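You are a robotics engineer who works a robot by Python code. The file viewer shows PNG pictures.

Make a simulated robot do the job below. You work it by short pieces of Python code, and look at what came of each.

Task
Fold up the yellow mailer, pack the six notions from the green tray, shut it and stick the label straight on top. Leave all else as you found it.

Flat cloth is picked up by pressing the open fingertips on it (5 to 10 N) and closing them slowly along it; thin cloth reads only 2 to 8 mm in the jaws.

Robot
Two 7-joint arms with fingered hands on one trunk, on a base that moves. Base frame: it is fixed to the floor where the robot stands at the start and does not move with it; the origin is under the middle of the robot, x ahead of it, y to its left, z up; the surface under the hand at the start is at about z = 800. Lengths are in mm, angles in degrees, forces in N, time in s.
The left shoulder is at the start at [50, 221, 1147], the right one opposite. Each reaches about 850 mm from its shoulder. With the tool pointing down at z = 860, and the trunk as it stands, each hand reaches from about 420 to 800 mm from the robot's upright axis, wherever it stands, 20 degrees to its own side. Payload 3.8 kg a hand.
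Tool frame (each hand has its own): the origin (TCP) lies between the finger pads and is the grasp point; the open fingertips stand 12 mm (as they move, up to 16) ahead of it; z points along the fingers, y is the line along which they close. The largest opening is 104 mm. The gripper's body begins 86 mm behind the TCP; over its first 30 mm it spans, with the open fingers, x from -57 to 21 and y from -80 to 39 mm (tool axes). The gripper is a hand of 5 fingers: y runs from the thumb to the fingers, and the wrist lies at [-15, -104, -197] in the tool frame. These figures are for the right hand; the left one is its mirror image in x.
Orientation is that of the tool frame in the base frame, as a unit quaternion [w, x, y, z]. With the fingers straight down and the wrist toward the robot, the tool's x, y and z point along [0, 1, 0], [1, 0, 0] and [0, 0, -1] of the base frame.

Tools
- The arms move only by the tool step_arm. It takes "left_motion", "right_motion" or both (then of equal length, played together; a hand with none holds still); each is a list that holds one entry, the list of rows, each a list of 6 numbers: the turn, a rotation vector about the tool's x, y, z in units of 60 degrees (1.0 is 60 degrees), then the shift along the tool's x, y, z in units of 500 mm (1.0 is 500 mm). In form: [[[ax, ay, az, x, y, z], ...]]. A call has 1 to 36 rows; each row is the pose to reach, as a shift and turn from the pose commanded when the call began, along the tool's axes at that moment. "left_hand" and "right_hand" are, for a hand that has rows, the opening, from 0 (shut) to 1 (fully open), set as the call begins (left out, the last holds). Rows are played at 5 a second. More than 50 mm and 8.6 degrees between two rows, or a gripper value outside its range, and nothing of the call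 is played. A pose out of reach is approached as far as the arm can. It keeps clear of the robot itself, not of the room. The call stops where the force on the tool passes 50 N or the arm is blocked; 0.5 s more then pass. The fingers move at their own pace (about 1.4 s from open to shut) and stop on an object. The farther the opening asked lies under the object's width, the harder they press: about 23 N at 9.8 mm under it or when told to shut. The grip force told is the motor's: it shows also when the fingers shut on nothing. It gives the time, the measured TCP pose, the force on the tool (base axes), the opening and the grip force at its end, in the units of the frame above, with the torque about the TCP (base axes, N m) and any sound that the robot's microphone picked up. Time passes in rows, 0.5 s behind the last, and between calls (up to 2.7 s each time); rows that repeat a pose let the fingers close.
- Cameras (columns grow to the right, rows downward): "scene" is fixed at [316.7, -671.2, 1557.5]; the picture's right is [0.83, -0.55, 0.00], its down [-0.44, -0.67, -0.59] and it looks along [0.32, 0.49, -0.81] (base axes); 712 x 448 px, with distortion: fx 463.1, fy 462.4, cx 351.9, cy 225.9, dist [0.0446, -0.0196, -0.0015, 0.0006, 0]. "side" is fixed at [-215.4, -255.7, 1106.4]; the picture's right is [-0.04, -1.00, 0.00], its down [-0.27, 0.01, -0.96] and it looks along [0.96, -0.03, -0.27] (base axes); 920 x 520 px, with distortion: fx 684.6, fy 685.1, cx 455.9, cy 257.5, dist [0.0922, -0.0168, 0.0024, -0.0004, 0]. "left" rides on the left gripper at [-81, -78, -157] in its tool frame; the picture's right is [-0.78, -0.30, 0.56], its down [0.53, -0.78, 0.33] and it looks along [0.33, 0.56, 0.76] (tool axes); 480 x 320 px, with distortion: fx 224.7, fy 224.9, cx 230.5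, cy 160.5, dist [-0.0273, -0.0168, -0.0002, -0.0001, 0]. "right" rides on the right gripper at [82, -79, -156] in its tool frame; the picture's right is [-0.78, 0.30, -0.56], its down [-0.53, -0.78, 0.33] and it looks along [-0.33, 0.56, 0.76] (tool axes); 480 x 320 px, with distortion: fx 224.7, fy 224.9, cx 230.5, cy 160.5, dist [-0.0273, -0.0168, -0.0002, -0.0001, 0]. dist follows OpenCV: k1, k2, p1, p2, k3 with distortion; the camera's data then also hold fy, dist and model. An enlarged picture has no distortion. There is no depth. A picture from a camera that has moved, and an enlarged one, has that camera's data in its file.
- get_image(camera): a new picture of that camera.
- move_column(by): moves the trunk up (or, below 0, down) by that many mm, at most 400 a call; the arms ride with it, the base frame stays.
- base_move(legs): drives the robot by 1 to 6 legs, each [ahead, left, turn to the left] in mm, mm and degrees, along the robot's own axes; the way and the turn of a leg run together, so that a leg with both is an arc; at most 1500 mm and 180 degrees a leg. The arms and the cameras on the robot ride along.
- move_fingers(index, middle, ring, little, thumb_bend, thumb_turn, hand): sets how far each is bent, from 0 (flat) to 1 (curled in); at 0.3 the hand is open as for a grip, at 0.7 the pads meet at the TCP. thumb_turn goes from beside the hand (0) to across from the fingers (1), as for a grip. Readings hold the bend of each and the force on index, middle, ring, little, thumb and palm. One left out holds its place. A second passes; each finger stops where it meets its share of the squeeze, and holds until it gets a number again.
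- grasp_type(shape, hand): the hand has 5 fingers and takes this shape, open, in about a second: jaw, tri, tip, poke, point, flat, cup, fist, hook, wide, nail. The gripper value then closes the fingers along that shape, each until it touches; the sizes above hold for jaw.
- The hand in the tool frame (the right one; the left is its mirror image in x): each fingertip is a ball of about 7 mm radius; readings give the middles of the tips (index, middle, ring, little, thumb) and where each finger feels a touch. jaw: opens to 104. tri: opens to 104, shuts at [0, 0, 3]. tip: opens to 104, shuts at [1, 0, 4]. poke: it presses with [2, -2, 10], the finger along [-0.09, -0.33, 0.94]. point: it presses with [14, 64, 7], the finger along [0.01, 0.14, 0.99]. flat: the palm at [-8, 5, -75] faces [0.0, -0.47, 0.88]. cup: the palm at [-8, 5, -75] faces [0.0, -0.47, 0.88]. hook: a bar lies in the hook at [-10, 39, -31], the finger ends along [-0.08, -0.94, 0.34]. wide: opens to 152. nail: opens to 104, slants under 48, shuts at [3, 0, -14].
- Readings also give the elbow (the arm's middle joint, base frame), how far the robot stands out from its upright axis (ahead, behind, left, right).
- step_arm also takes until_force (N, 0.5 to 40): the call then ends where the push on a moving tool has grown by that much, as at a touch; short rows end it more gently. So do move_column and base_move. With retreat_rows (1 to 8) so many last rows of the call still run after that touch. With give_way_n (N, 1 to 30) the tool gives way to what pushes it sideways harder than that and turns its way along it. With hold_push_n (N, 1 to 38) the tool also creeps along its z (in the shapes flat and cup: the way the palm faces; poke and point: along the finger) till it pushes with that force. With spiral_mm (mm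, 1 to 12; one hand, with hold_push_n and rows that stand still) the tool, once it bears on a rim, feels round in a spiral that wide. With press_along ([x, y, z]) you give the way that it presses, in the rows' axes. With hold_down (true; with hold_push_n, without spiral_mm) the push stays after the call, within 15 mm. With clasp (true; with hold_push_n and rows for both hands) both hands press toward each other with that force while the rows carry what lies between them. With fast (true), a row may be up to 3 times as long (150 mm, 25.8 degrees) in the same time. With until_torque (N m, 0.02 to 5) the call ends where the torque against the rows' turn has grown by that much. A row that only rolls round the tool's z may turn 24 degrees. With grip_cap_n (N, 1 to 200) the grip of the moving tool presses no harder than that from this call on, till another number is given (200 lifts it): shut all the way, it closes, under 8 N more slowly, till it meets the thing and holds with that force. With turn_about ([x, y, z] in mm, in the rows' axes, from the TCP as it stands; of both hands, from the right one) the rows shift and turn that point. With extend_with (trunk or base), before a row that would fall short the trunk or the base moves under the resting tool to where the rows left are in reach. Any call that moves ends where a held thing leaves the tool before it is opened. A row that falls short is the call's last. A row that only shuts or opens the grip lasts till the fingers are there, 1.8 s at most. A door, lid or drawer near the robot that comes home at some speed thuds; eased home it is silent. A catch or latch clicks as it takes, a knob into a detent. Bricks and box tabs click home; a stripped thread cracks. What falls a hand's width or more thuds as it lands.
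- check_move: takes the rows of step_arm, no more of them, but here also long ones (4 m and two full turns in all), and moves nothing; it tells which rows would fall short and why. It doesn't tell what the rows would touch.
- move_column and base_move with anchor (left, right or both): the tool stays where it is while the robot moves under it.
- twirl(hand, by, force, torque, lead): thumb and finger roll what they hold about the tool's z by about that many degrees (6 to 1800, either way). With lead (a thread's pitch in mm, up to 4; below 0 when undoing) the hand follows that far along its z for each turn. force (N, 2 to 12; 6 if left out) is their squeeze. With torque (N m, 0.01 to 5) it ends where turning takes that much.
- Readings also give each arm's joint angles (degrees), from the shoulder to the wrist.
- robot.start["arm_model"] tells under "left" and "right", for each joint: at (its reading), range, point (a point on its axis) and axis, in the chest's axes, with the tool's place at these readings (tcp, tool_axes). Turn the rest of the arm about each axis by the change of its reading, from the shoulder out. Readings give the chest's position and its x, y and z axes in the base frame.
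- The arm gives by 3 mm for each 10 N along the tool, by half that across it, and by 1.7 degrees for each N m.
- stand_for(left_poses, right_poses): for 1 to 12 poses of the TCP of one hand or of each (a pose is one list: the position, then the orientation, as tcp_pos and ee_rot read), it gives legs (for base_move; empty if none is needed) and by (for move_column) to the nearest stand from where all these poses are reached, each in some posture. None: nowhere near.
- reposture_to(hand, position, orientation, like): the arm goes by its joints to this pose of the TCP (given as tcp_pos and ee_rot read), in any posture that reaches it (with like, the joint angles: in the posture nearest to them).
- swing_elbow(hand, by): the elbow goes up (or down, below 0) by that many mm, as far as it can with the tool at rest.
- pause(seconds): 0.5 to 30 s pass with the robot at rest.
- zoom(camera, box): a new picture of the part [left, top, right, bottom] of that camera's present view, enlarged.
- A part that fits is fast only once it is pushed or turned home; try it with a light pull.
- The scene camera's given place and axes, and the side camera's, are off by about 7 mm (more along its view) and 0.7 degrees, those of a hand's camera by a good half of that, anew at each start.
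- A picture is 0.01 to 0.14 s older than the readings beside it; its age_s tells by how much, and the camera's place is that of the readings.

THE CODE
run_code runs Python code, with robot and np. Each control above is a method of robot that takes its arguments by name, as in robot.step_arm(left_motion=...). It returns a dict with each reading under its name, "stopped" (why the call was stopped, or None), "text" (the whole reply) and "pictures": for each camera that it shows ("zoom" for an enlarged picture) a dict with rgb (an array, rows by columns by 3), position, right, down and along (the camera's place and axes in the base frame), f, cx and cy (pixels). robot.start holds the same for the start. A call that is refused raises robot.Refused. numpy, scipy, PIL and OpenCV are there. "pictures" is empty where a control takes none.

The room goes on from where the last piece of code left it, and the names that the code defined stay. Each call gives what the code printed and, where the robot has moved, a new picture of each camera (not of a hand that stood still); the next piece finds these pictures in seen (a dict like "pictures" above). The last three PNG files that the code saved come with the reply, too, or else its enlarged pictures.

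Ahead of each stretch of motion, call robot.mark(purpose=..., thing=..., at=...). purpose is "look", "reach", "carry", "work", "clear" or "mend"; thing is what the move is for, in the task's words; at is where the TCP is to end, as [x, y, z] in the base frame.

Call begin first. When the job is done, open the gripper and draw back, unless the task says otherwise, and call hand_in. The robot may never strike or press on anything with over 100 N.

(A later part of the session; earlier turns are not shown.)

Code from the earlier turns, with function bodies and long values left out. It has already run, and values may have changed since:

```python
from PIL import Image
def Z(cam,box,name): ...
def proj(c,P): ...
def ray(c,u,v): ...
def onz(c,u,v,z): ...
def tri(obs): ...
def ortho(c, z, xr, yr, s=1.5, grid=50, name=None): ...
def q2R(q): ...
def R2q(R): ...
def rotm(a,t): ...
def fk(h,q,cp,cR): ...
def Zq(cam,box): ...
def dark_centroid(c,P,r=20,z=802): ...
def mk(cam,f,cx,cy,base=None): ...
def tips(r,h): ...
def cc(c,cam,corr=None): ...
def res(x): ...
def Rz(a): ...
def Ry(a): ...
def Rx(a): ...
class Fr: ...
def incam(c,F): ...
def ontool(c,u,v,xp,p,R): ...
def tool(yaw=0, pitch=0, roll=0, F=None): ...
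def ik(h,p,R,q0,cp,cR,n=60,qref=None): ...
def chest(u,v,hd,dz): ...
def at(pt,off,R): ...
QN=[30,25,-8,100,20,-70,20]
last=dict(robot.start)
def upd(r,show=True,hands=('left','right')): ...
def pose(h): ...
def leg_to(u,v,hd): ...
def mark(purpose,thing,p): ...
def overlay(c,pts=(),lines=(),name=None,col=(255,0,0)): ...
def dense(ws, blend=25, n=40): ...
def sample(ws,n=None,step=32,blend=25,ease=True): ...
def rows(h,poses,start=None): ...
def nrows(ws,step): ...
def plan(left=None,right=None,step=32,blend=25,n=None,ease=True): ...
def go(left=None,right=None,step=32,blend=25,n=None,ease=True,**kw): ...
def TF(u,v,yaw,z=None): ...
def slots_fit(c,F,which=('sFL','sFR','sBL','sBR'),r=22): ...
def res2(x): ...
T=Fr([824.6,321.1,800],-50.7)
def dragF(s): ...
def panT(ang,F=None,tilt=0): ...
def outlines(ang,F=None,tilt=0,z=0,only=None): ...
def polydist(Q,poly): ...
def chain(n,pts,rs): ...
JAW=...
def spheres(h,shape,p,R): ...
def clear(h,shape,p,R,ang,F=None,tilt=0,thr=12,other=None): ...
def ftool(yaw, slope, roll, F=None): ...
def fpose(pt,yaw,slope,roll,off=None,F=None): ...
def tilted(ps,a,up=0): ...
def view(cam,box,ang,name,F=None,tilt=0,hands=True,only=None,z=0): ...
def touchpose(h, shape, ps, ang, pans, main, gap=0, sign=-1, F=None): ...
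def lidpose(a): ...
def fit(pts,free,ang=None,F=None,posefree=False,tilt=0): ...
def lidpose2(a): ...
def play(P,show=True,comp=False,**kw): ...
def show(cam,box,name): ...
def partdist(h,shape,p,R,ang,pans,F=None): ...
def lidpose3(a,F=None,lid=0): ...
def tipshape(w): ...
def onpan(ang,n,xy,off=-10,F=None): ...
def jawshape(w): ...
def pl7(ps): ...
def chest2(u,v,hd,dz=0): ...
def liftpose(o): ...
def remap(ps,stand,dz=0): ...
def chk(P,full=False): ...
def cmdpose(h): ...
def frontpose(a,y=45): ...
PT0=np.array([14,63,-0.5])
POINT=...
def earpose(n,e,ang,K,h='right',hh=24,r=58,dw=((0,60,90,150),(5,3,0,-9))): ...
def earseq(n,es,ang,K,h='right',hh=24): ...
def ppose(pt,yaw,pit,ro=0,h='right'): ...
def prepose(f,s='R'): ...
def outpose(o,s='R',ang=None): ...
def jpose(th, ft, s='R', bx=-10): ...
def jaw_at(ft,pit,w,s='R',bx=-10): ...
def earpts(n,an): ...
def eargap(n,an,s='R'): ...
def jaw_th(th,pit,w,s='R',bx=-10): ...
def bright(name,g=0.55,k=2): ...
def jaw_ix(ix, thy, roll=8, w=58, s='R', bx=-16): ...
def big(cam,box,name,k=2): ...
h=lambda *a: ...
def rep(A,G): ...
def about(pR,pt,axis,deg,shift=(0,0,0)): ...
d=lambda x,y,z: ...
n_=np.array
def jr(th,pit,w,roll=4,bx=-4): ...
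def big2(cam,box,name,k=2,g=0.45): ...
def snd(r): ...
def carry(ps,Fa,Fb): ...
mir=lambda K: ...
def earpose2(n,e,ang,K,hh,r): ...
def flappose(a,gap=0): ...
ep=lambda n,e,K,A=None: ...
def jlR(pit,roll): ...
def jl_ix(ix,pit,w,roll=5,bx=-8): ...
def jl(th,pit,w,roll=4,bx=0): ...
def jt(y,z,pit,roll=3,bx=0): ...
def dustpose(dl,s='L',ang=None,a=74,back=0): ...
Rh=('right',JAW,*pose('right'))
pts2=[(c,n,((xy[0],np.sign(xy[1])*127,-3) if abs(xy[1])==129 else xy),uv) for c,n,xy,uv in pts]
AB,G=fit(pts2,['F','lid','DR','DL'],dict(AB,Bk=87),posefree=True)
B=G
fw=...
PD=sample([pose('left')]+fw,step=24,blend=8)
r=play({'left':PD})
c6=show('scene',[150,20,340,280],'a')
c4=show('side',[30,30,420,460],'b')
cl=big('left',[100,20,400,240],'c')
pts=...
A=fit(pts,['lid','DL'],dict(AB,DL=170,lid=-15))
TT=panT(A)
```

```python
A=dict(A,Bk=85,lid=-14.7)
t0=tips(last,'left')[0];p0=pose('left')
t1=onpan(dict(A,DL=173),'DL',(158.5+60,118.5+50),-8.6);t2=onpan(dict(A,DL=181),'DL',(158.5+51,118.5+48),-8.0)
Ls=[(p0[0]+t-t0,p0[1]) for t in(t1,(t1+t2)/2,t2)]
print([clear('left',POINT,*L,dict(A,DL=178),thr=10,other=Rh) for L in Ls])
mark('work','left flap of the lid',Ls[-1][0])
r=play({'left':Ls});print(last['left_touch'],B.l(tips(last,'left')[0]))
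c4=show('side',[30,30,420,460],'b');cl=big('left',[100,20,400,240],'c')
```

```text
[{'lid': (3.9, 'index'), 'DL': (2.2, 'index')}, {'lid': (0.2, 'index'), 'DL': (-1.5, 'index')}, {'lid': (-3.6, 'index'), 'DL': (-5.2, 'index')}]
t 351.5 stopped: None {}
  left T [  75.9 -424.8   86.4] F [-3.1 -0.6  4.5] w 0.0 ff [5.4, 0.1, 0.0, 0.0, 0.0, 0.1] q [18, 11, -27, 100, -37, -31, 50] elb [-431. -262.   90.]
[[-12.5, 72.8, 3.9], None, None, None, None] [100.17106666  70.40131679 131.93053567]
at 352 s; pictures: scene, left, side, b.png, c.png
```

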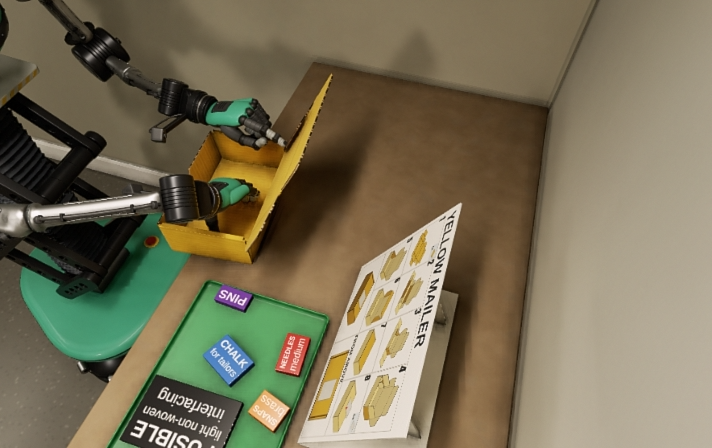

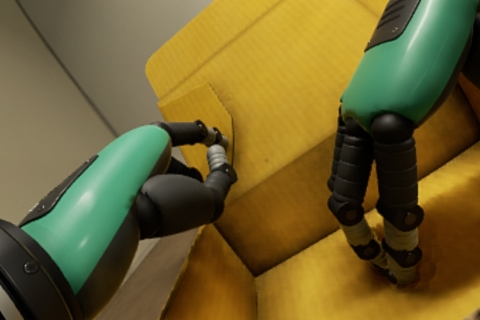

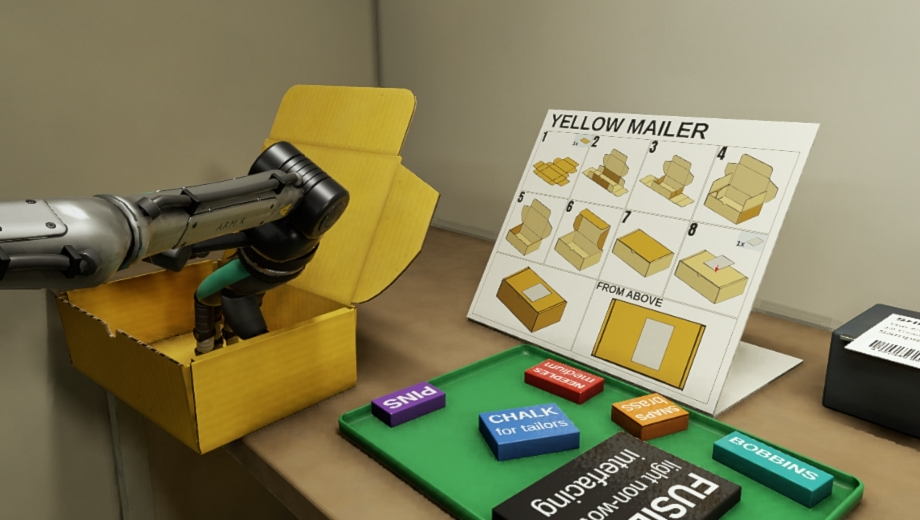

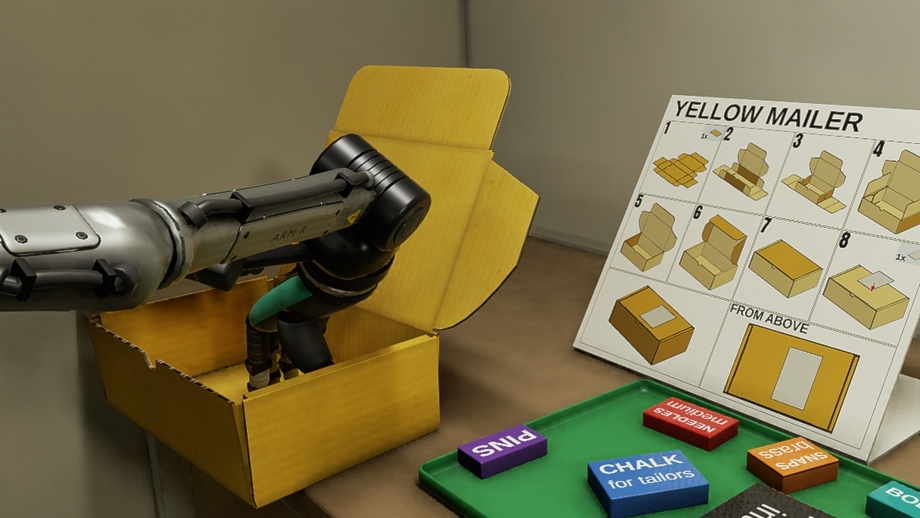

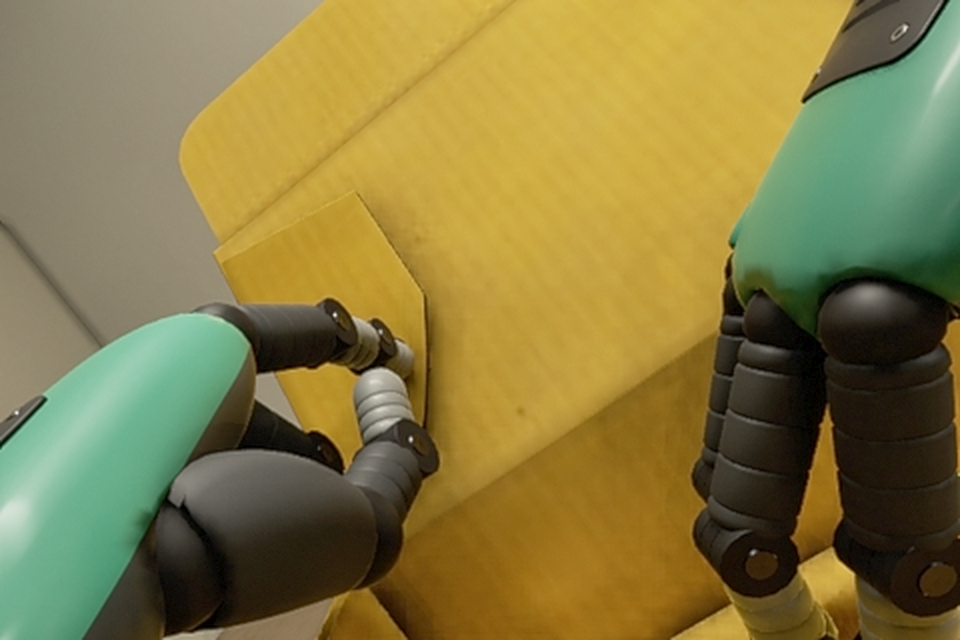

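```python
Lw=(B.w([-44,128,104]),jlR(0,5))
bk=[dustpose(168,back=10,a=64)[0]]+[dustpose(x,back=7,a=72)[0] for x in(150,130,110,92,78)]+[ppose([5,140,148],-56,16,0,'left'),Lw]
PD=sample([pose('left')]+bk,step=27,blend=12)
A=dict(AB,lid=-9,DL=88)
for p in PD: print(B.l(p[0]+p[1]@(PT0*[-1,1,1])).round(0),clear('left',POINT,*p,A,thr=10,other=Rh))
print(clear('left',JAW,*Lw,A,thr=25,other=Rh));chk({'left':PD})
```

```text
[ 99.  70. 131.] {'lid': (-6.2, 'index'), 'DL': (-10.0, 'curl')}
[ 97.  71. 135.] {'lid': (-7.5, 'index'), 'DL': (-10.0, 'curl')}
[ 93.  71. 141.] {'lid': (-4.3, 'index'), 'DL': (-9.5, 'curl')}
[ 87.  74. 147.] {'lid': (2.9, 'index'), 'DL': (-4.7, 'curl')}
[ 78.  78. 153.] {'DL': (-10.0, 'curl')}
[ 71.  84. 156.] {'DL': (-5.0, 'curl')}
[ 64.  91. 158.] {'DL': (-1.5, 'index')}
[ 58.  99. 158.] {'DL': (-8.1, 'index')}
[ 52. 108. 159.] {'DL': (-9.2, 'index')}
[ 49. 118. 158.] {'DL': (-7.9, 'index')}
[ 47. 128. 157.] {'DL': (-1.1, 'index')}
[ 41. 138. 155.] {'DL': (8.5, 'index')}
[ 18. 139. 150.] {}
[  1. 135. 145.] {}
[ -7. 123. 139.] {}
[-16. 112. 133.] {}
[-25. 101. 127.] {}
[-34.  90. 120.] {}
[-42.  81. 114.] {}
[-49.  74. 109.] {}
[-54.  69. 106.] {}
[-57.  66. 104.] {}
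[-58.  65. 103.] {}
{}
every row is in reach
at 354 s; pictures: scene, side
```

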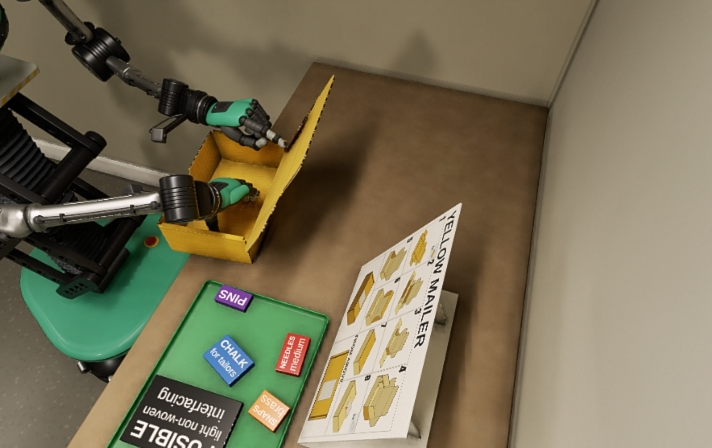

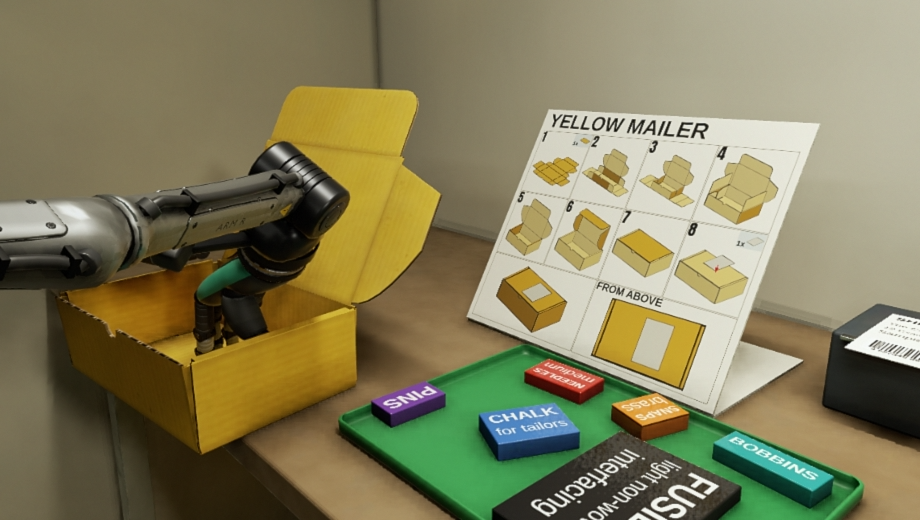

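```python
mark('reach','left side wall of the yellow mailer',Lw[0])
r=play({'left':PD});print(snd(r),last['right_ft_force'])
c6=show('scene',[190,60,350,200],'a');c4=show('side',[130,40,440,330],'b');cr=big('right',[270,0,480,160],'c')
```

```text
t 359.7 stopped: None {}
  left T [ -30.3 -397.3  105.6] F [ 0.  -0.4  0.3] w 96.1 ff [0.0, 0.0, 0.0, 0.1, 0.0, 0.0] q [66, 43, -58, 91, 92, -71, -50] elb [-312. -118.  259.]
[] [1.0, -0.5, 23.3]
at 361 s; pictures: scene, left, side, a.png, b.png, c.png
```

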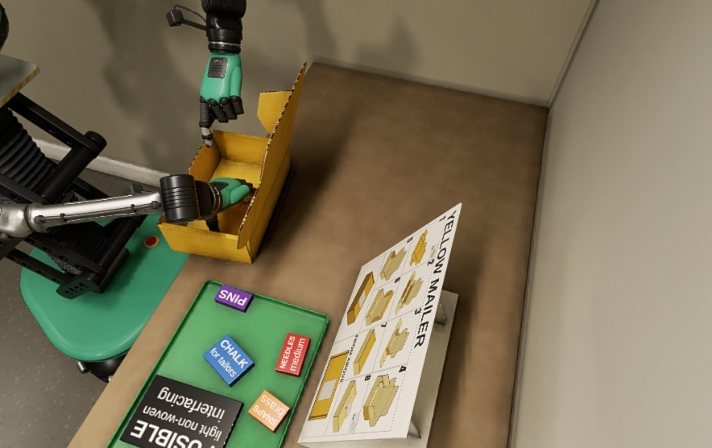

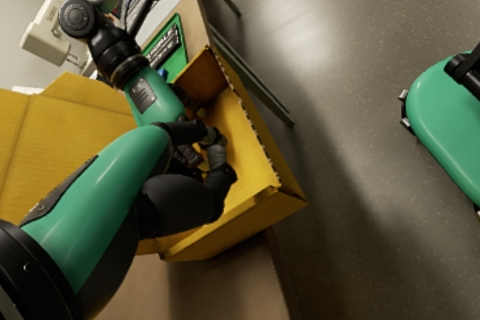

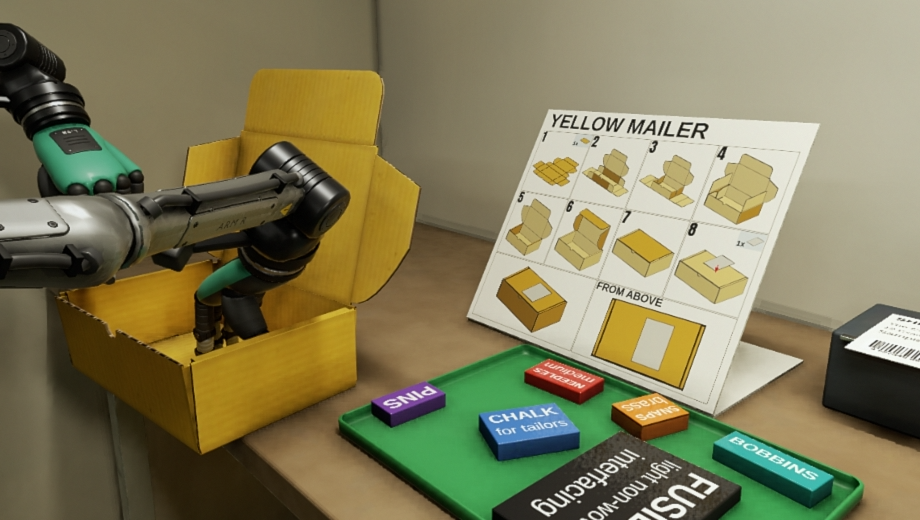

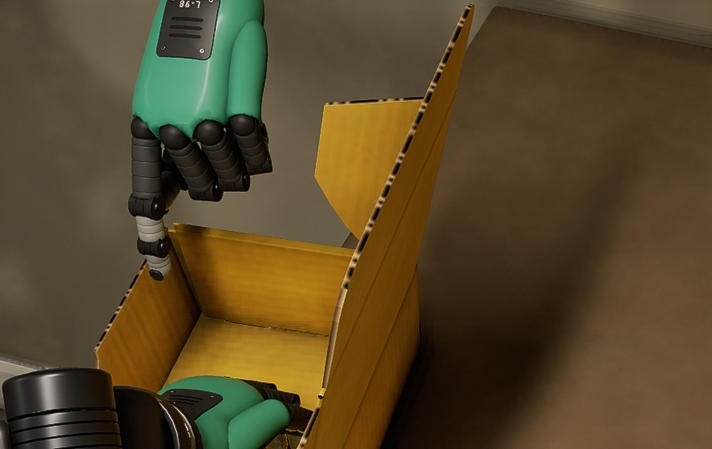

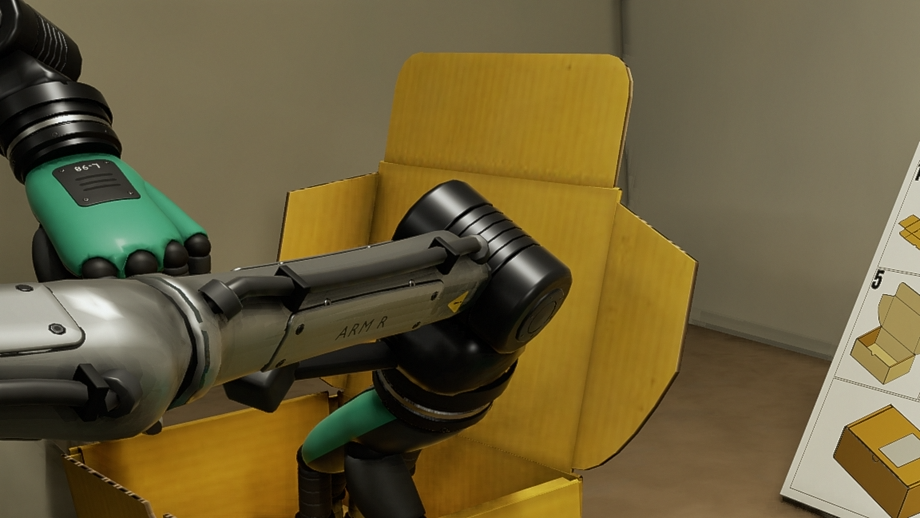

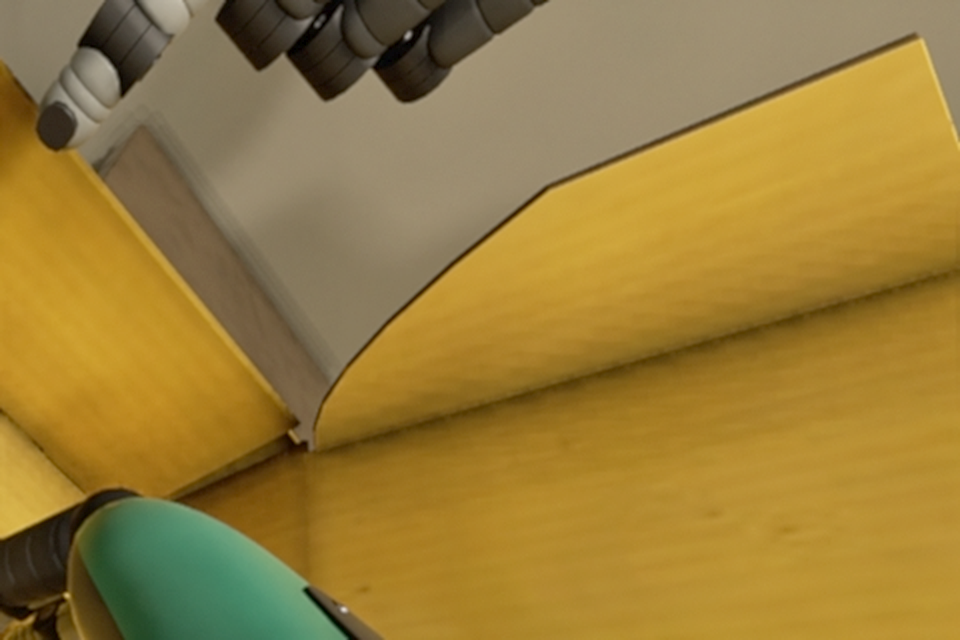

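```python
pts=[(c6,'DL',(281.5,187.5,-1.5),n_([325,103])),(c6,'DL',(226,187.5,-1.5),n_([315,176])),(c4,'DL',(281.5,187.5,-1.5),n_([288,193])),(c4,'DR',(281.5,-187.5,0),n_([696,262])),(c4,'lid',(313,-118.5,0),n_([620,190])),(c4,'lid',(313,118.5,0),n_([380,162])),(c4,'DL',(306,118.5,-1.5),n_([379,173])),
(cr,'DL',(281.5,187.5,0),h(920,38)),(cr,'DL',(226,187.5,0),h(547,189)),(cr,'lid',(161,118.5,0),h(314,450))]
AB=fit(pts,['lid','DL','Bk','DR'],dict(AB,DL=88,lid=-10))
overlay(cr,[],outlines(AB,z=0,only=['lid','DL','IL','Bk']),'a')
```

```text
{'F': 86.7, 'Bk': 86.1, 'lid': -12.2, 'DR': 3.4, 'FL': 90, 'FR': 90, 'BL': 90, 'BR': 90, 'OL': 90, 'OR': 90, 'SL': 75, 'SR': 75, 'IL': 105, 'IR': 105, 'DL': 102.9} res [-0.1, 0.6, -0.4, -1.0, 0.7, -0.7, -0.2, 0.8, 0.2, 0.4, -0.4, -0.2, 0.5, -0.1, -2.5, 1.8, -0.5, 0.3, -1.8, -2.4] [  26.4 -520.6    3. ] 6.1
at 361 s; pictures: a.png
```

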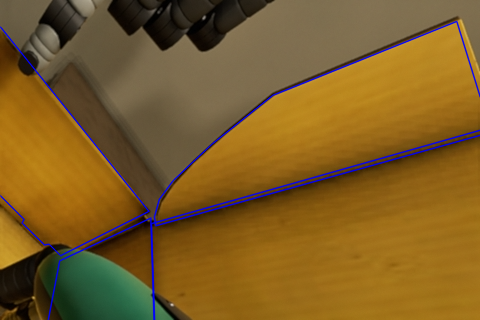

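```python
B3=Fr(T.w([112,-520,3]),T.yaw+6)
Bs=B;B=B3
RP={'fus':(T.w([140,-927.7,18]),tool(91)),'chalk':(T.w([169,-823,18]),tool(-25)),'pins':(T.w([125,-719,18]),tool(-1.5)),'bob':(T.w([268,-974.5,18]),tool(-5)),'snap':(T.w([264.7,-875,18]),tool(74)),'need':(T.w([264.5,-781,18]),tool(95)),
'pl0':(B3.w([0,45,24]),tool(0,F=B3)),'pl0h':(B3.w([0,45,110]),tool(0,F=B3)),'pl90':(B3.w([0,-40,40]),tool(90,F=B3)),'dr0':dustpose(-8,'R')[0],'dr150':dustpose(150,'R')[0],
'tk1':(B3.w([90,-20,240]),tool(0,55,F=B3)),'tk2':(B3.w([60,-20,230]),tool(0,90,F=B3)),'cl':(B3.w([-60,0,130]),tool(0,50,F=B3)),'cl0':(B3.w([60,0,260]),tool(0,10,F=B3)),'lab':(T.w([408,-1000,88]),tool(0,70))}
LP={'pinch':(B3.w([-44,125.5,40]),jlR(0,3)),'pinch0':(Bs.w([-44,125.5,40]),Bs.R@B3.R.T@jlR(0,3)),'stop':(B3.w([100,100,40]),jlR(0,-12))}
B=Bs
QR=[40,30,-25,85,50,-65,-10]
def reach(h,ps,st,dz=0):
    cp,cR=chest2(*st,dz);best=None
    for q0 in(QR,[50,30,-45,80,90,-70,-60],QN):
        q,e,pt=ik(h,*ps,q0,cp,cR,qref=q0)
        if best is None or e<best[1]-0.5: best=(q,e,pt)
        if e<0.5: break
    return best
for st in[(-350,-660,0),(-320,-660,0),(-320,-700,5),(-295,-680,5)]:
    print(st,{k:(round(reach('right',p,st)[1]),int(reach('right',p,st)[0][3])) for k,p in RP.items()},{k:(round(reach('left',p,st)[1]),int(reach('left',p,st)[0][3])) for k,p in LP.items()})
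lst=lambda ps:[[float(x) for x in np.r_[p,R2q(R)]] for p,R in ps]
r=robot.stand_for(right_poses=lst([RP[k] for k in('fus','chalk','pins','bob','snap','need','pl0','pl90','dr0','tk2','cl','lab')]),left_poses=lst([LP['pinch']]*12));print(r['text'][:600])
```

```text
(-350, -660, 0) {'fus': (0, 80), 'chalk': (0, 107), 'pins': (0, 113), 'bob': (0, 82), 'snap': (0, 49), 'need': (0, 27), 'pl0': (0, 80), 'pl0h': (0, 85), 'pl90': (0, 79), 'dr0': (0, 80), 'dr150': (0, 118), 'tk1': (0, 101), 'tk2': (0, 88), 'cl': (0, 112), 'cl0': (0, 88), 'lab': (0, 41)} {'pinch': (0, 110), 'pinch0': (0, 127), 'stop': (0, 50)}
(-320, -660, 0) {'fus': (0, 88), 'chalk': (0, 113), 'pins': (0, 118), 'bob': (0, 90), 'snap': (0, 63), 'need': (0, 49), 'pl0': (0, 85), 'pl0h': (0, 91), 'pl90': (0, 87), 'dr0': (0, 89), 'dr150': (0, 123), 'tk1': (0, 106), 'tk2': (0, 93), 'cl': (0, 114), 'cl0': (0, 94), 'lab': (0, 55)} {'pinch': (0, 116), 'pinch0': (0, 132), 'stop': (0, 64)}
(-320, -700, 5) {'fus': (0, 96), 'chalk': (0, 115), 'pins': (0, 118), 'bob': (0, 97), 'snap': (0, 72), 'need': (0, 58), 'pl0': (0, 80), 'pl0h': (0, 85), 'pl90': (0, 86), 'dr0': (0, 95), 'dr150': (0, 123), 'tk1': (0, 102), 'tk2': (0, 88), 'cl': (0, 108), 'cl0': (0, 90), 'lab': (0, 65)} {'pinch': (0, 108), 'pinch0': (0, 124), 'stop': (0, 50)}
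(-295, -680, 5) {'fus': (0, 100), 'chalk': (0, 121), 'pins': (0, 125), 'bob': (0, 102), 'snap': (0, 79), 'need': (0, 68), 'pl0': (0, 89), 'pl0h': (0, 94), 'pl90': (0, 95), 'dr0': (0, 101), 'dr150': (0, 129), 'tk1': (0, 109), 'tk2': (0, 96), 'cl': (0, 113), 'cl0': (0, 98), 'lab': (0, 71)} {'pinch': (0, 115), 'pinch0': (0, 131), 'stop': (0, 64)}
legs: [[225.0, -150.0, 0.0], [0.0, 0.0, 15.0]]
by: 0.0
at 363 s; pictures: scene, side
```

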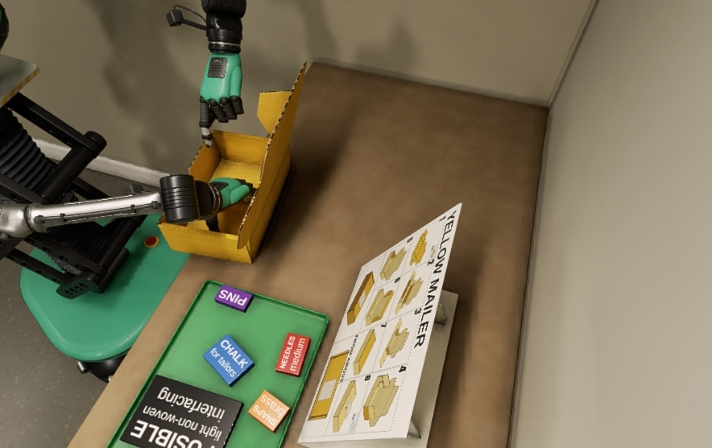

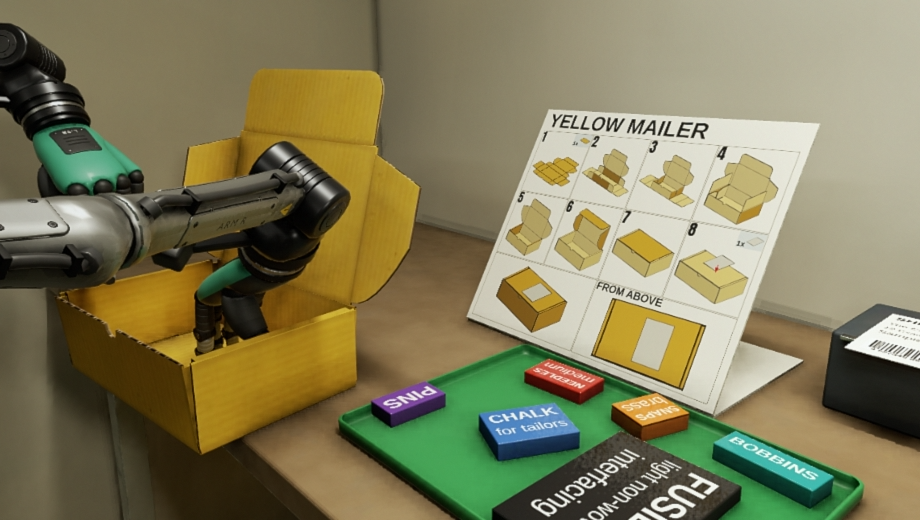

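```python
for bu,bv,by in[(150,-510,6),(170,-500,6),(170,-500,0)]:
    B3=Fr(T.w([bu,bv,3]),T.yaw+by);B=B3
    RP.update({'pl0':(B3.w([0,45,24]),tool(0,F=B3)),'pl0h':(B3.w([0,45,110]),tool(0,F=B3)),'pl90':(B3.w([0,-40,40]),tool(90,F=B3)),'dr0':dustpose(-8,'R')[0],'dr150':dustpose(150,'R')[0],
    'tk1':(B3.w([110,-20,240]),tool(0,55,F=B3)),'tk2':(B3.w([60,-20,230]),tool(0,90,F=B3)),'cl':(B3.w([-60,0,130]),tool(0,50,F=B3)),'cl0':(B3.w([80,0,260]),tool(0,10,F=B3))})
    LP.update({'pinch':(B3.w([-44,125.5,40]),jlR(0,3)),'stop':(B3.w([100,100,40]),B.R@Ry(12)@B.R.T@tool(-80,0,0,F=B))})
    print((bu,bv,by),clear('right',POINT,*RP['dr0'],AB,thr=0),'wrist cl',T.l(RP['cl'][0]+RP['cl'][1]@[-15,-104,-197]).round(0))
    print('   need',clear('right',jawshape(80),*RP['need'],AB,thr=30),'pins',clear('right',jawshape(76),*RP['pins'],AB,thr=30))
    for st in[(-345,-650,0),(-335,-640,-4)]:
        print('  ',st,{k:int(reach('right',p,st)[0][3]) if reach('right',p,st)[1]<1 else 'X' for k,p in RP.items()},{k:int(reach('left',p,st)[0][3]) if reach('left',p,st)[1]<1 else 'X' for k,p in LP.items()})
B=Bs
```

```text
(150, -510, 6) {} wrist cl [-125. -554.  180.]
   need {'TABLE': (6.5, 'middle'), 'CARD': (23.2, 'little'), 'TRAY': (-9.5, 'thumb')} pins {'TABLE': (6.5, 'middle'), 'TRAY': (-9.5, 'thumb')}
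   (-345, -650, 0) {'fus': 80, 'chalk': 108, 'pins': 114, 'bob': 83, 'snap': 51, 'need': 32, 'pl0': 73, 'pl0h': 79, 'pl90': 68, 'dr0': 69, 'dr150': 112, 'tk1': 91, 'tk2': 81, 'cl': 108, 'cl0': 75, 'lab': 42} {'pinch': 102, 'pinch0': 128, 'stop': 43}
   (-335, -640, -4) {'fus': 78, 'chalk': 108, 'pins': 114, 'bob': 81, 'snap': 47, 'need': 26, 'pl0': 73, 'pl0h': 79, 'pl90': 68, 'dr0': 67, 'dr150': 111, 'tk1': 91, 'tk2': 82, 'cl': 109, 'cl0': 75, 'lab': 37} {'pinch': 109, 'pinch0': 133, 'stop': 57}
(170, -500, 6) {} wrist cl [-105. -544.  180.]
   need {'TABLE': (6.5, 'middle'), 'CARD': (23.2, 'little'), 'TRAY': (-9.5, 'thumb')} pins {'TABLE': (6.5, 'middle'), 'TRAY': (-9.5, 'thumb')}
   (-345, -650, 0) {'fus': 80, 'chalk': 108, 'pins': 114, 'bob': 83, 'snap': 51, 'need': 32, 'pl0': 65, 'pl0h': 71, 'pl90': 59, 'dr0': 61, 'dr150': 107, 'tk1': 84, 'tk2': 75, 'cl': 104, 'cl0': 67, 'lab': 42} {'pinch': 97, 'pinch0': 128, 'stop': 22}
   (-335, -640, -4) {'fus': 78, 'chalk': 108, 'pins': 114, 'bob': 81, 'snap': 47, 'need': 26, 'pl0': 66, 'pl0h': 72, 'pl90': 58, 'dr0': 59, 'dr150': 106, 'tk1': 85, 'tk2': 76, 'cl': 105, 'cl0': 67, 'lab': 37} {'pinch': 103, 'pinch0': 133, 'stop': 45}
(170, -500, 0) {} wrist cl [-108. -515.  180.]
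   need {'TABLE': (6.5, 'middle'), 'CARD': (23.2, 'little'), 'TRAY': (-9.5, 'thumb')} pins {'TABLE': (6.5, 'middle'), 'TRAY': (-9.5, 'thumb')}
   (-345, -650, 0) {'fus': 80, 'chalk': 108, 'pins': 114, 'bob': 83, 'snap': 51, 'need': 32, 'pl0': 61, 'pl0h': 68, 'pl90': 65, 'dr0': 76, 'dr150': 110, 'tk1': 83, 'tk2': 73, 'cl': 99, 'cl0': 66, 'lab': 42} {'pinch': 90, 'pinch0': 128, 'stop': 'X'}
   (-335, -640, -4) {'fus': 78, 'chalk': 108, 'pins': 114, 'bob': 81, 'snap': 47, 'need': 26, 'pl0': 62, 'pl0h': 68, 'pl90': 65, 'dr0': 74, 'dr150': 109, 'tk1': 83, 'tk2': 74, 'cl': 100, 'cl0': 66, 'lab': 37} {'pinch': 97, 'pinch0': 133, 'stop': 31}
at 363 s; pictures: none, as the robot has not moved
```

```python
B3=Fr(T.w([160,-515,3]),T.yaw+6);ST=(-342,-648,0)
Lp=(B.w([-44,125.5,40]),jlR(0,3))
mark('reach','left side wall of the yellow mailer',Lp[0])
r=upd(robot.grasp_type(shape='jaw',hand='left'),hands=['left'])
Rover=(T.w([140,-927.7,135]),tool(91))
Rt=remap(Rover,ST);print(T.l(Rt[0]))
pc=cmdpose('right');pm=pose('right')
Rs=sample([pc,(pm[0]+d(-3,0,98),pm[1]),(T.w([-5,-690,130]),pm[1]),Rt],step=36,blend=22)
Ls=sample([pose('left'),Lp],n=5);Ls+=[Lp]*(len(Rs)-5)
print(len(Rs),[c for c in[clear('right',JAW,*p,AB,thr=6,other=('left',jawshape(70),*l)) for p,l in zip(Rs,Ls)] if c])
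print(clear('left',jawshape(70),*Ls[2],AB,thr=15),clear('left',jawshape(10),*Lp,AB,thr=15))
```

```text
t 364.3 stopped: None {}
  left T [ -30.3 -397.   105.2] F [ 0.2 -0.1 -0.1] w 93.0 ff [0.0, 0.0, 0.1, 0.1, 0.0, 0.0] q [66, 43, -58, 91, 92, -71, -50] elb [-312. -118.  259.]
[ -49.00027464 -784.46033356  135.        ]
13 [{'base': (-7.6, 'thumb'), 'TABLE': (-4.6, 'thumb')}]
{} {'FL': (2.5, 'thumb'), 'BL': (6.9, 'little'), 'OL': (-1.0, 'thumb'), 'SL': (8.2, 'thumb'), 'IL': (-0.3, 'middle')}
at 364 s; pictures: scene, side
```

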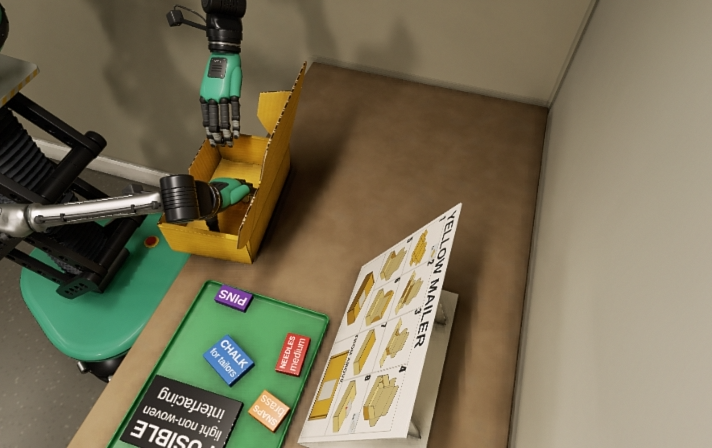

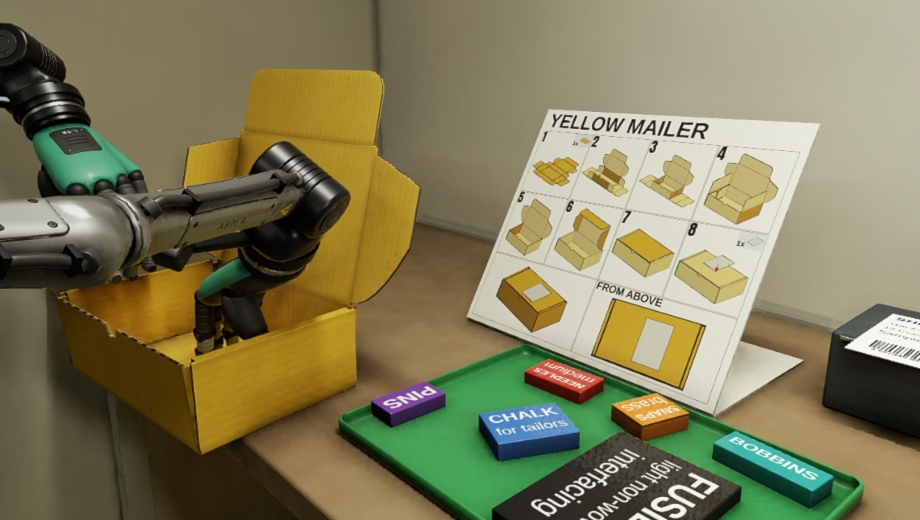

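```python
r=upd(robot.step_arm(left_motion=[rows('left',Ls)],right_motion=[rows('right',Rs,pc)],left_hand=0));print(snd(r))
print(B.l(tips(last,'left')).round(0).tolist(),last['left_grasp_force'])
c4=view('side',[30,40,440,460],AB,'b')
```

```text
t 370.2 stopped: None {}
  left T [ -30.5 -400.3   41.8] F [-0.6 -0.8  0.2] w 5.5 ff [9.7, 4.6, 2.5, 0.1, 16.8, 0.1] q [60, 41, -60, 88, 90, -66, -54] elb [-320. -125.  239.]
  right T [ -49.7 -784.8  135.5] F [-0.4  0.1 -0.3] w 100.2 ff [0.0, 0.0, 0.0, 0.1, 0.1, 0.1] q [62, 62, -50, 89, 108, -86, -69] elb [-335. -989.  294.]
[]
[[-49.0, 118.0, 36.0], [-33.0, 118.0, 35.0], [-16.0, 119.0, 40.0], [-1.0, 120.0, 54.0], [-44.0, 137.0, 36.0]] 22.8
at 370 s; pictures: scene, right, left, side, b.png
```

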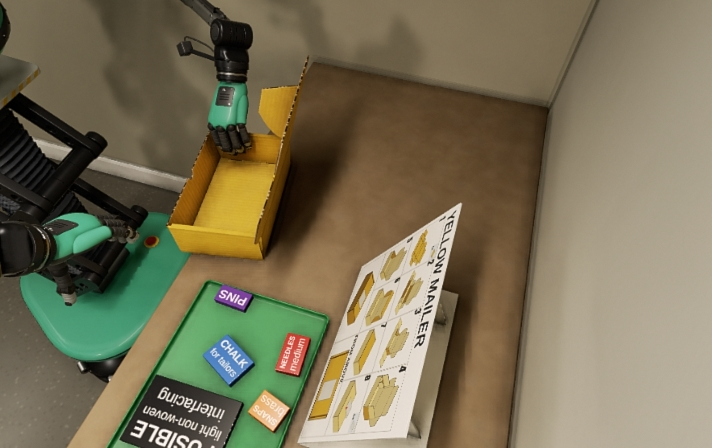

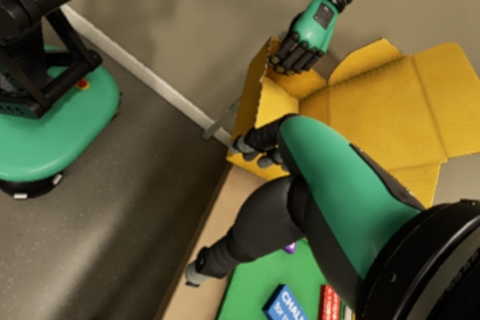

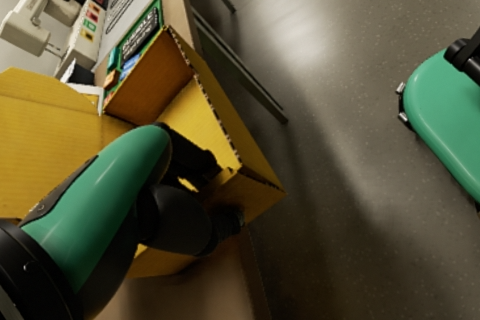

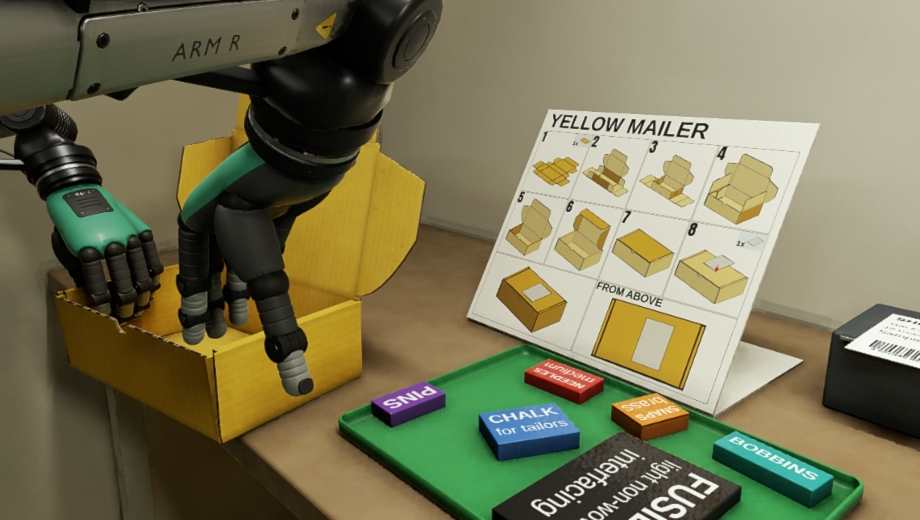

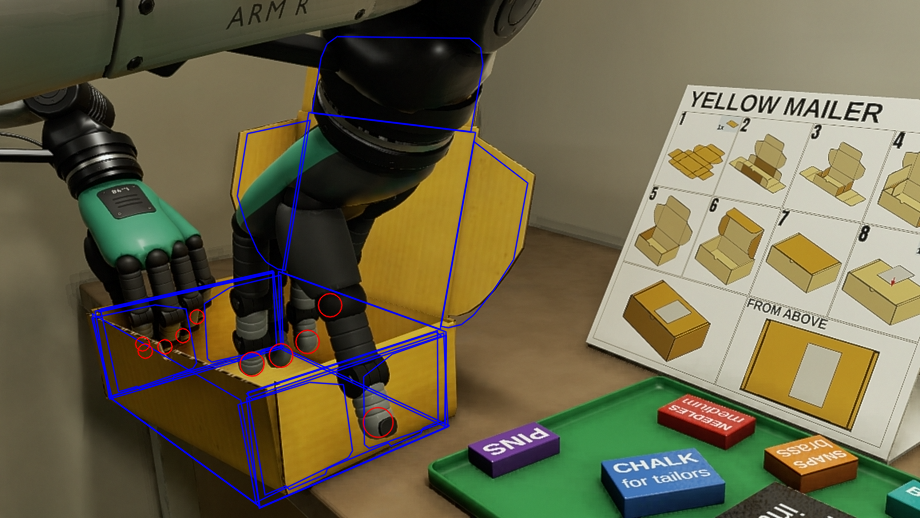

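```python
cl=cc(robot.get_image(camera='left')['pictures']['left'],'left')
for z in (308,100,-200,-500,-795):
    P=T.w([-212,-1170,z]);print(z,proj(cl,P).round(0),((P-cl['position'])@cl['along']).round(0))
ln=[np.array([T.w([-212,-1170,z]) for z in np.linspace(-795,-100,12)])]
im=overlay(cl,[],ln);Image.fromarray(im).resize((960,640)).save('a.png')
c6=show('scene',[140,40,330,280],'b')
```

```text
308 [224930. 225060.] 304.0
100 [224930. 225060.] 459.0
-200 [267. -35.] 682.0
-500 [303.  32.] 905.0
-795 [324.  74.] 1124.0
at 370 s; pictures: a.png, b.png
```

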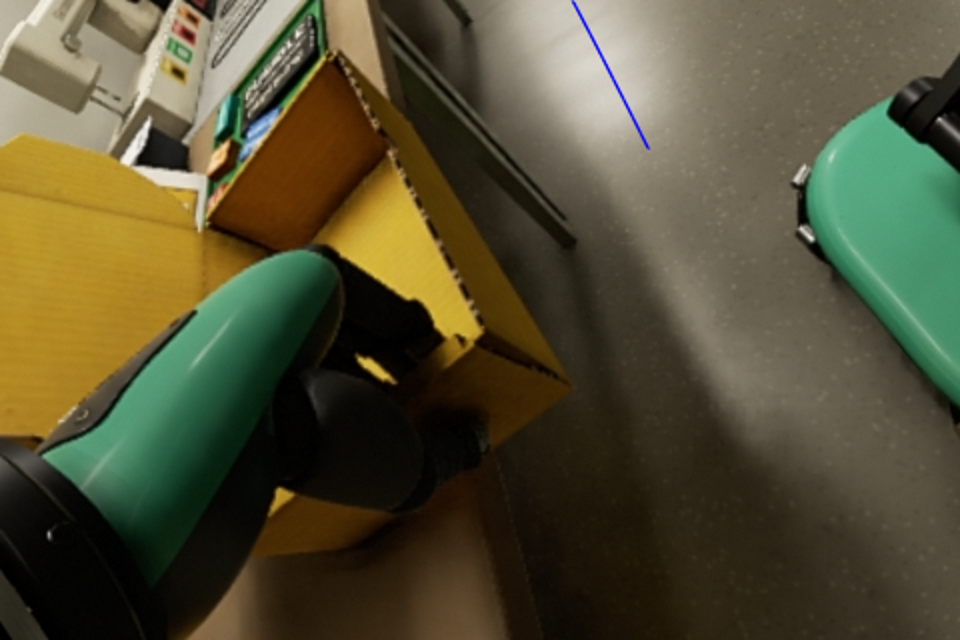

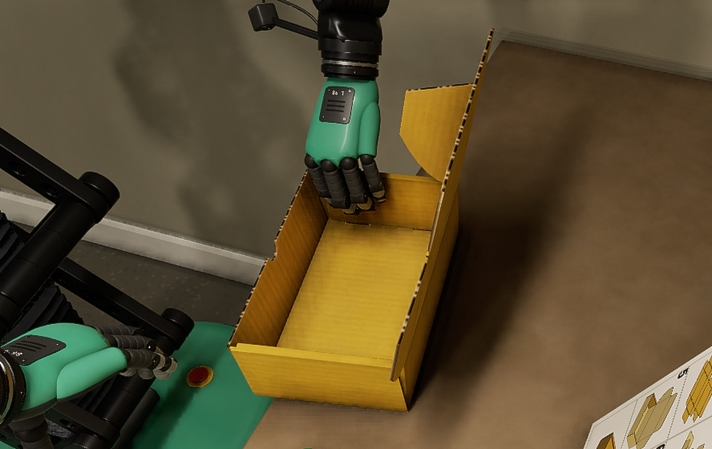

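```python
cz=big('left',[0,0,200,130],'a')
for uv in[(300,330),(400,300),(450,100),(560,0)]: print(uv,T.l(onz(cz,uv[0]/2,uv[1]/2,800)).round(0))
ls=[np.array([T.w([u,v,0]) for u in np.linspace(0,600,13)]) for v in(-1026,-1100,-1200,-1300,-1500)]
im=overlay(cz,[],ls);Image.fromarray(im).resize((960,640)).save('b.png')
```

```text
(300, 330) [ 1596. -2491.     0.]
(400, 300) [  847. -1717.     0.]
(450, 100) [  876. -2349.     0.]
(560, 0) [  457. -1934.     0.]
at 370 s; pictures: a.png, b.png
```

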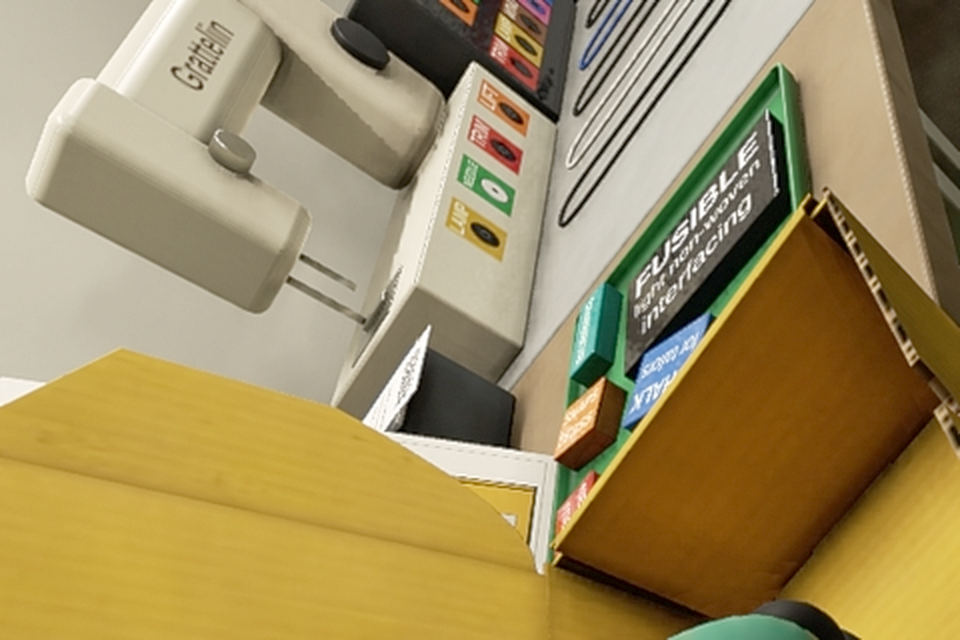

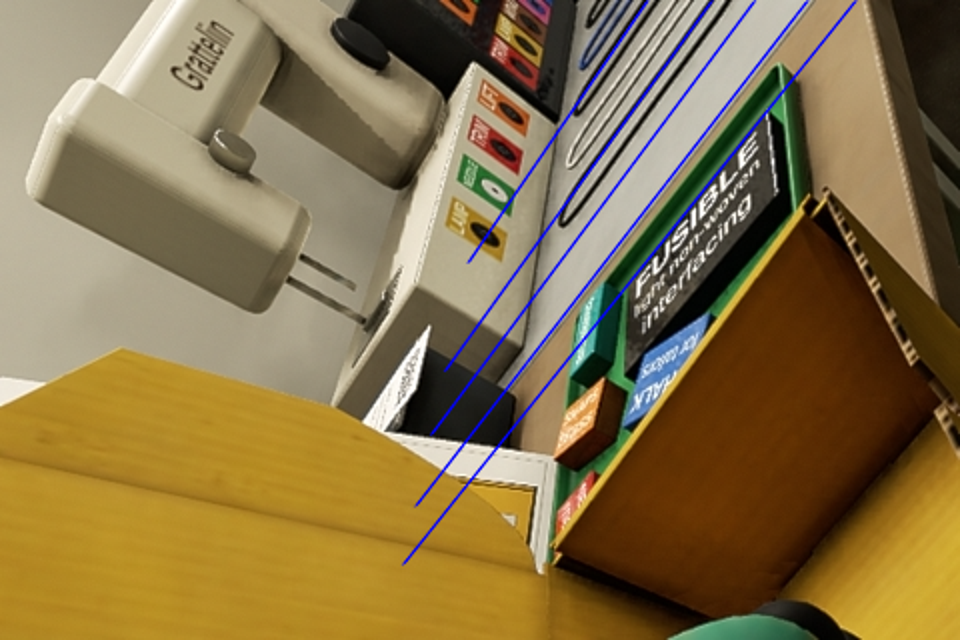

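```python
mark('reach','fusible interfacing',Rover[0])
r=upd(robot.base_move(legs=[leg_to(*ST)],anchor='left'))
x,y,th=last['robot x, y, heading'];print(T.l([x,y,800]).round(1),th-T.yaw,snd(r))
```

```text
t 375.9 stopped: None {}
  left T [ -26.1 -399.6   42.9] F [-0.1 -0.8 -1. ] w 3.3 ff [11.2, 6.6, 2.2, 1.2, 20.7, 0.0] q [37, 96, -58, 130, 112, -42, -69] elb [-284. -136.  385.]
  right T [ 141.6 -929.2  136.8] F [0.  0.6 0.7] w 100.2 ff [0.0, 0.0, 0.0, 0.0, 0.1, 0.0] q [62, 62, -50, 89, 108, -86, -69] elb [ -156. -1120.   295.]
[-336.1 -652.7    0. ] -0.29999999999999716 []
at 376 s; pictures: scene, right, left, side
```

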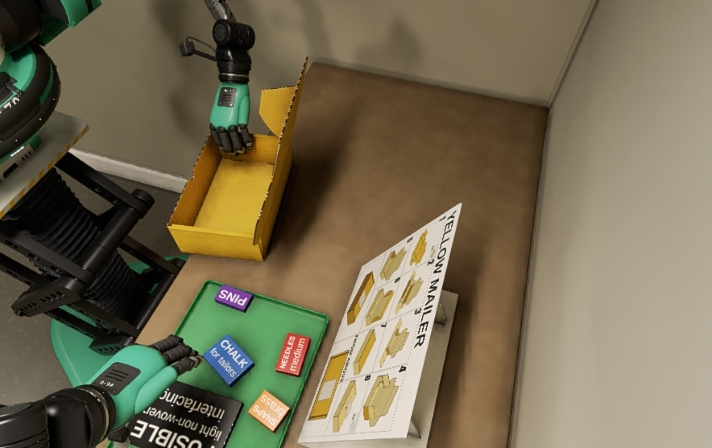

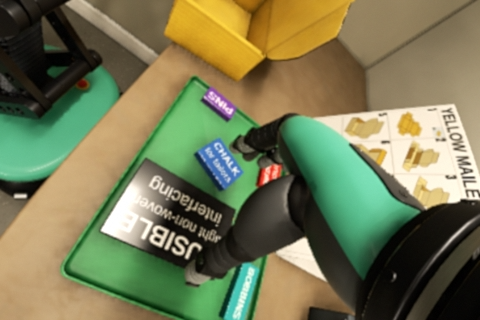

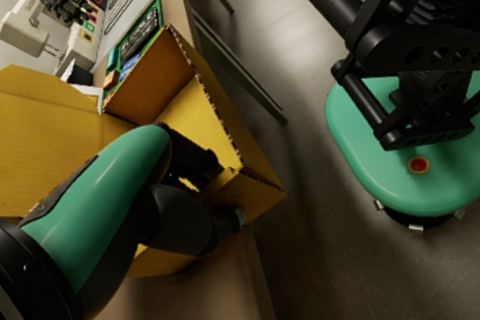

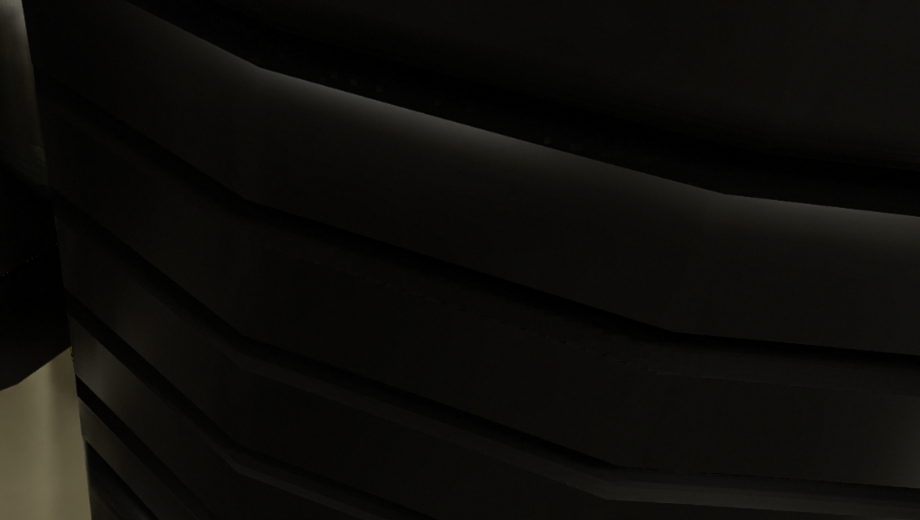

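```python
cr=big('right',[50,60,290,320],'a');c6=show('scene',[140,40,330,280],'b');cr2=big('right',[150,0,370,110],'c')
```

```text
at 376 s; pictures: a.png, b.png, c.png
```

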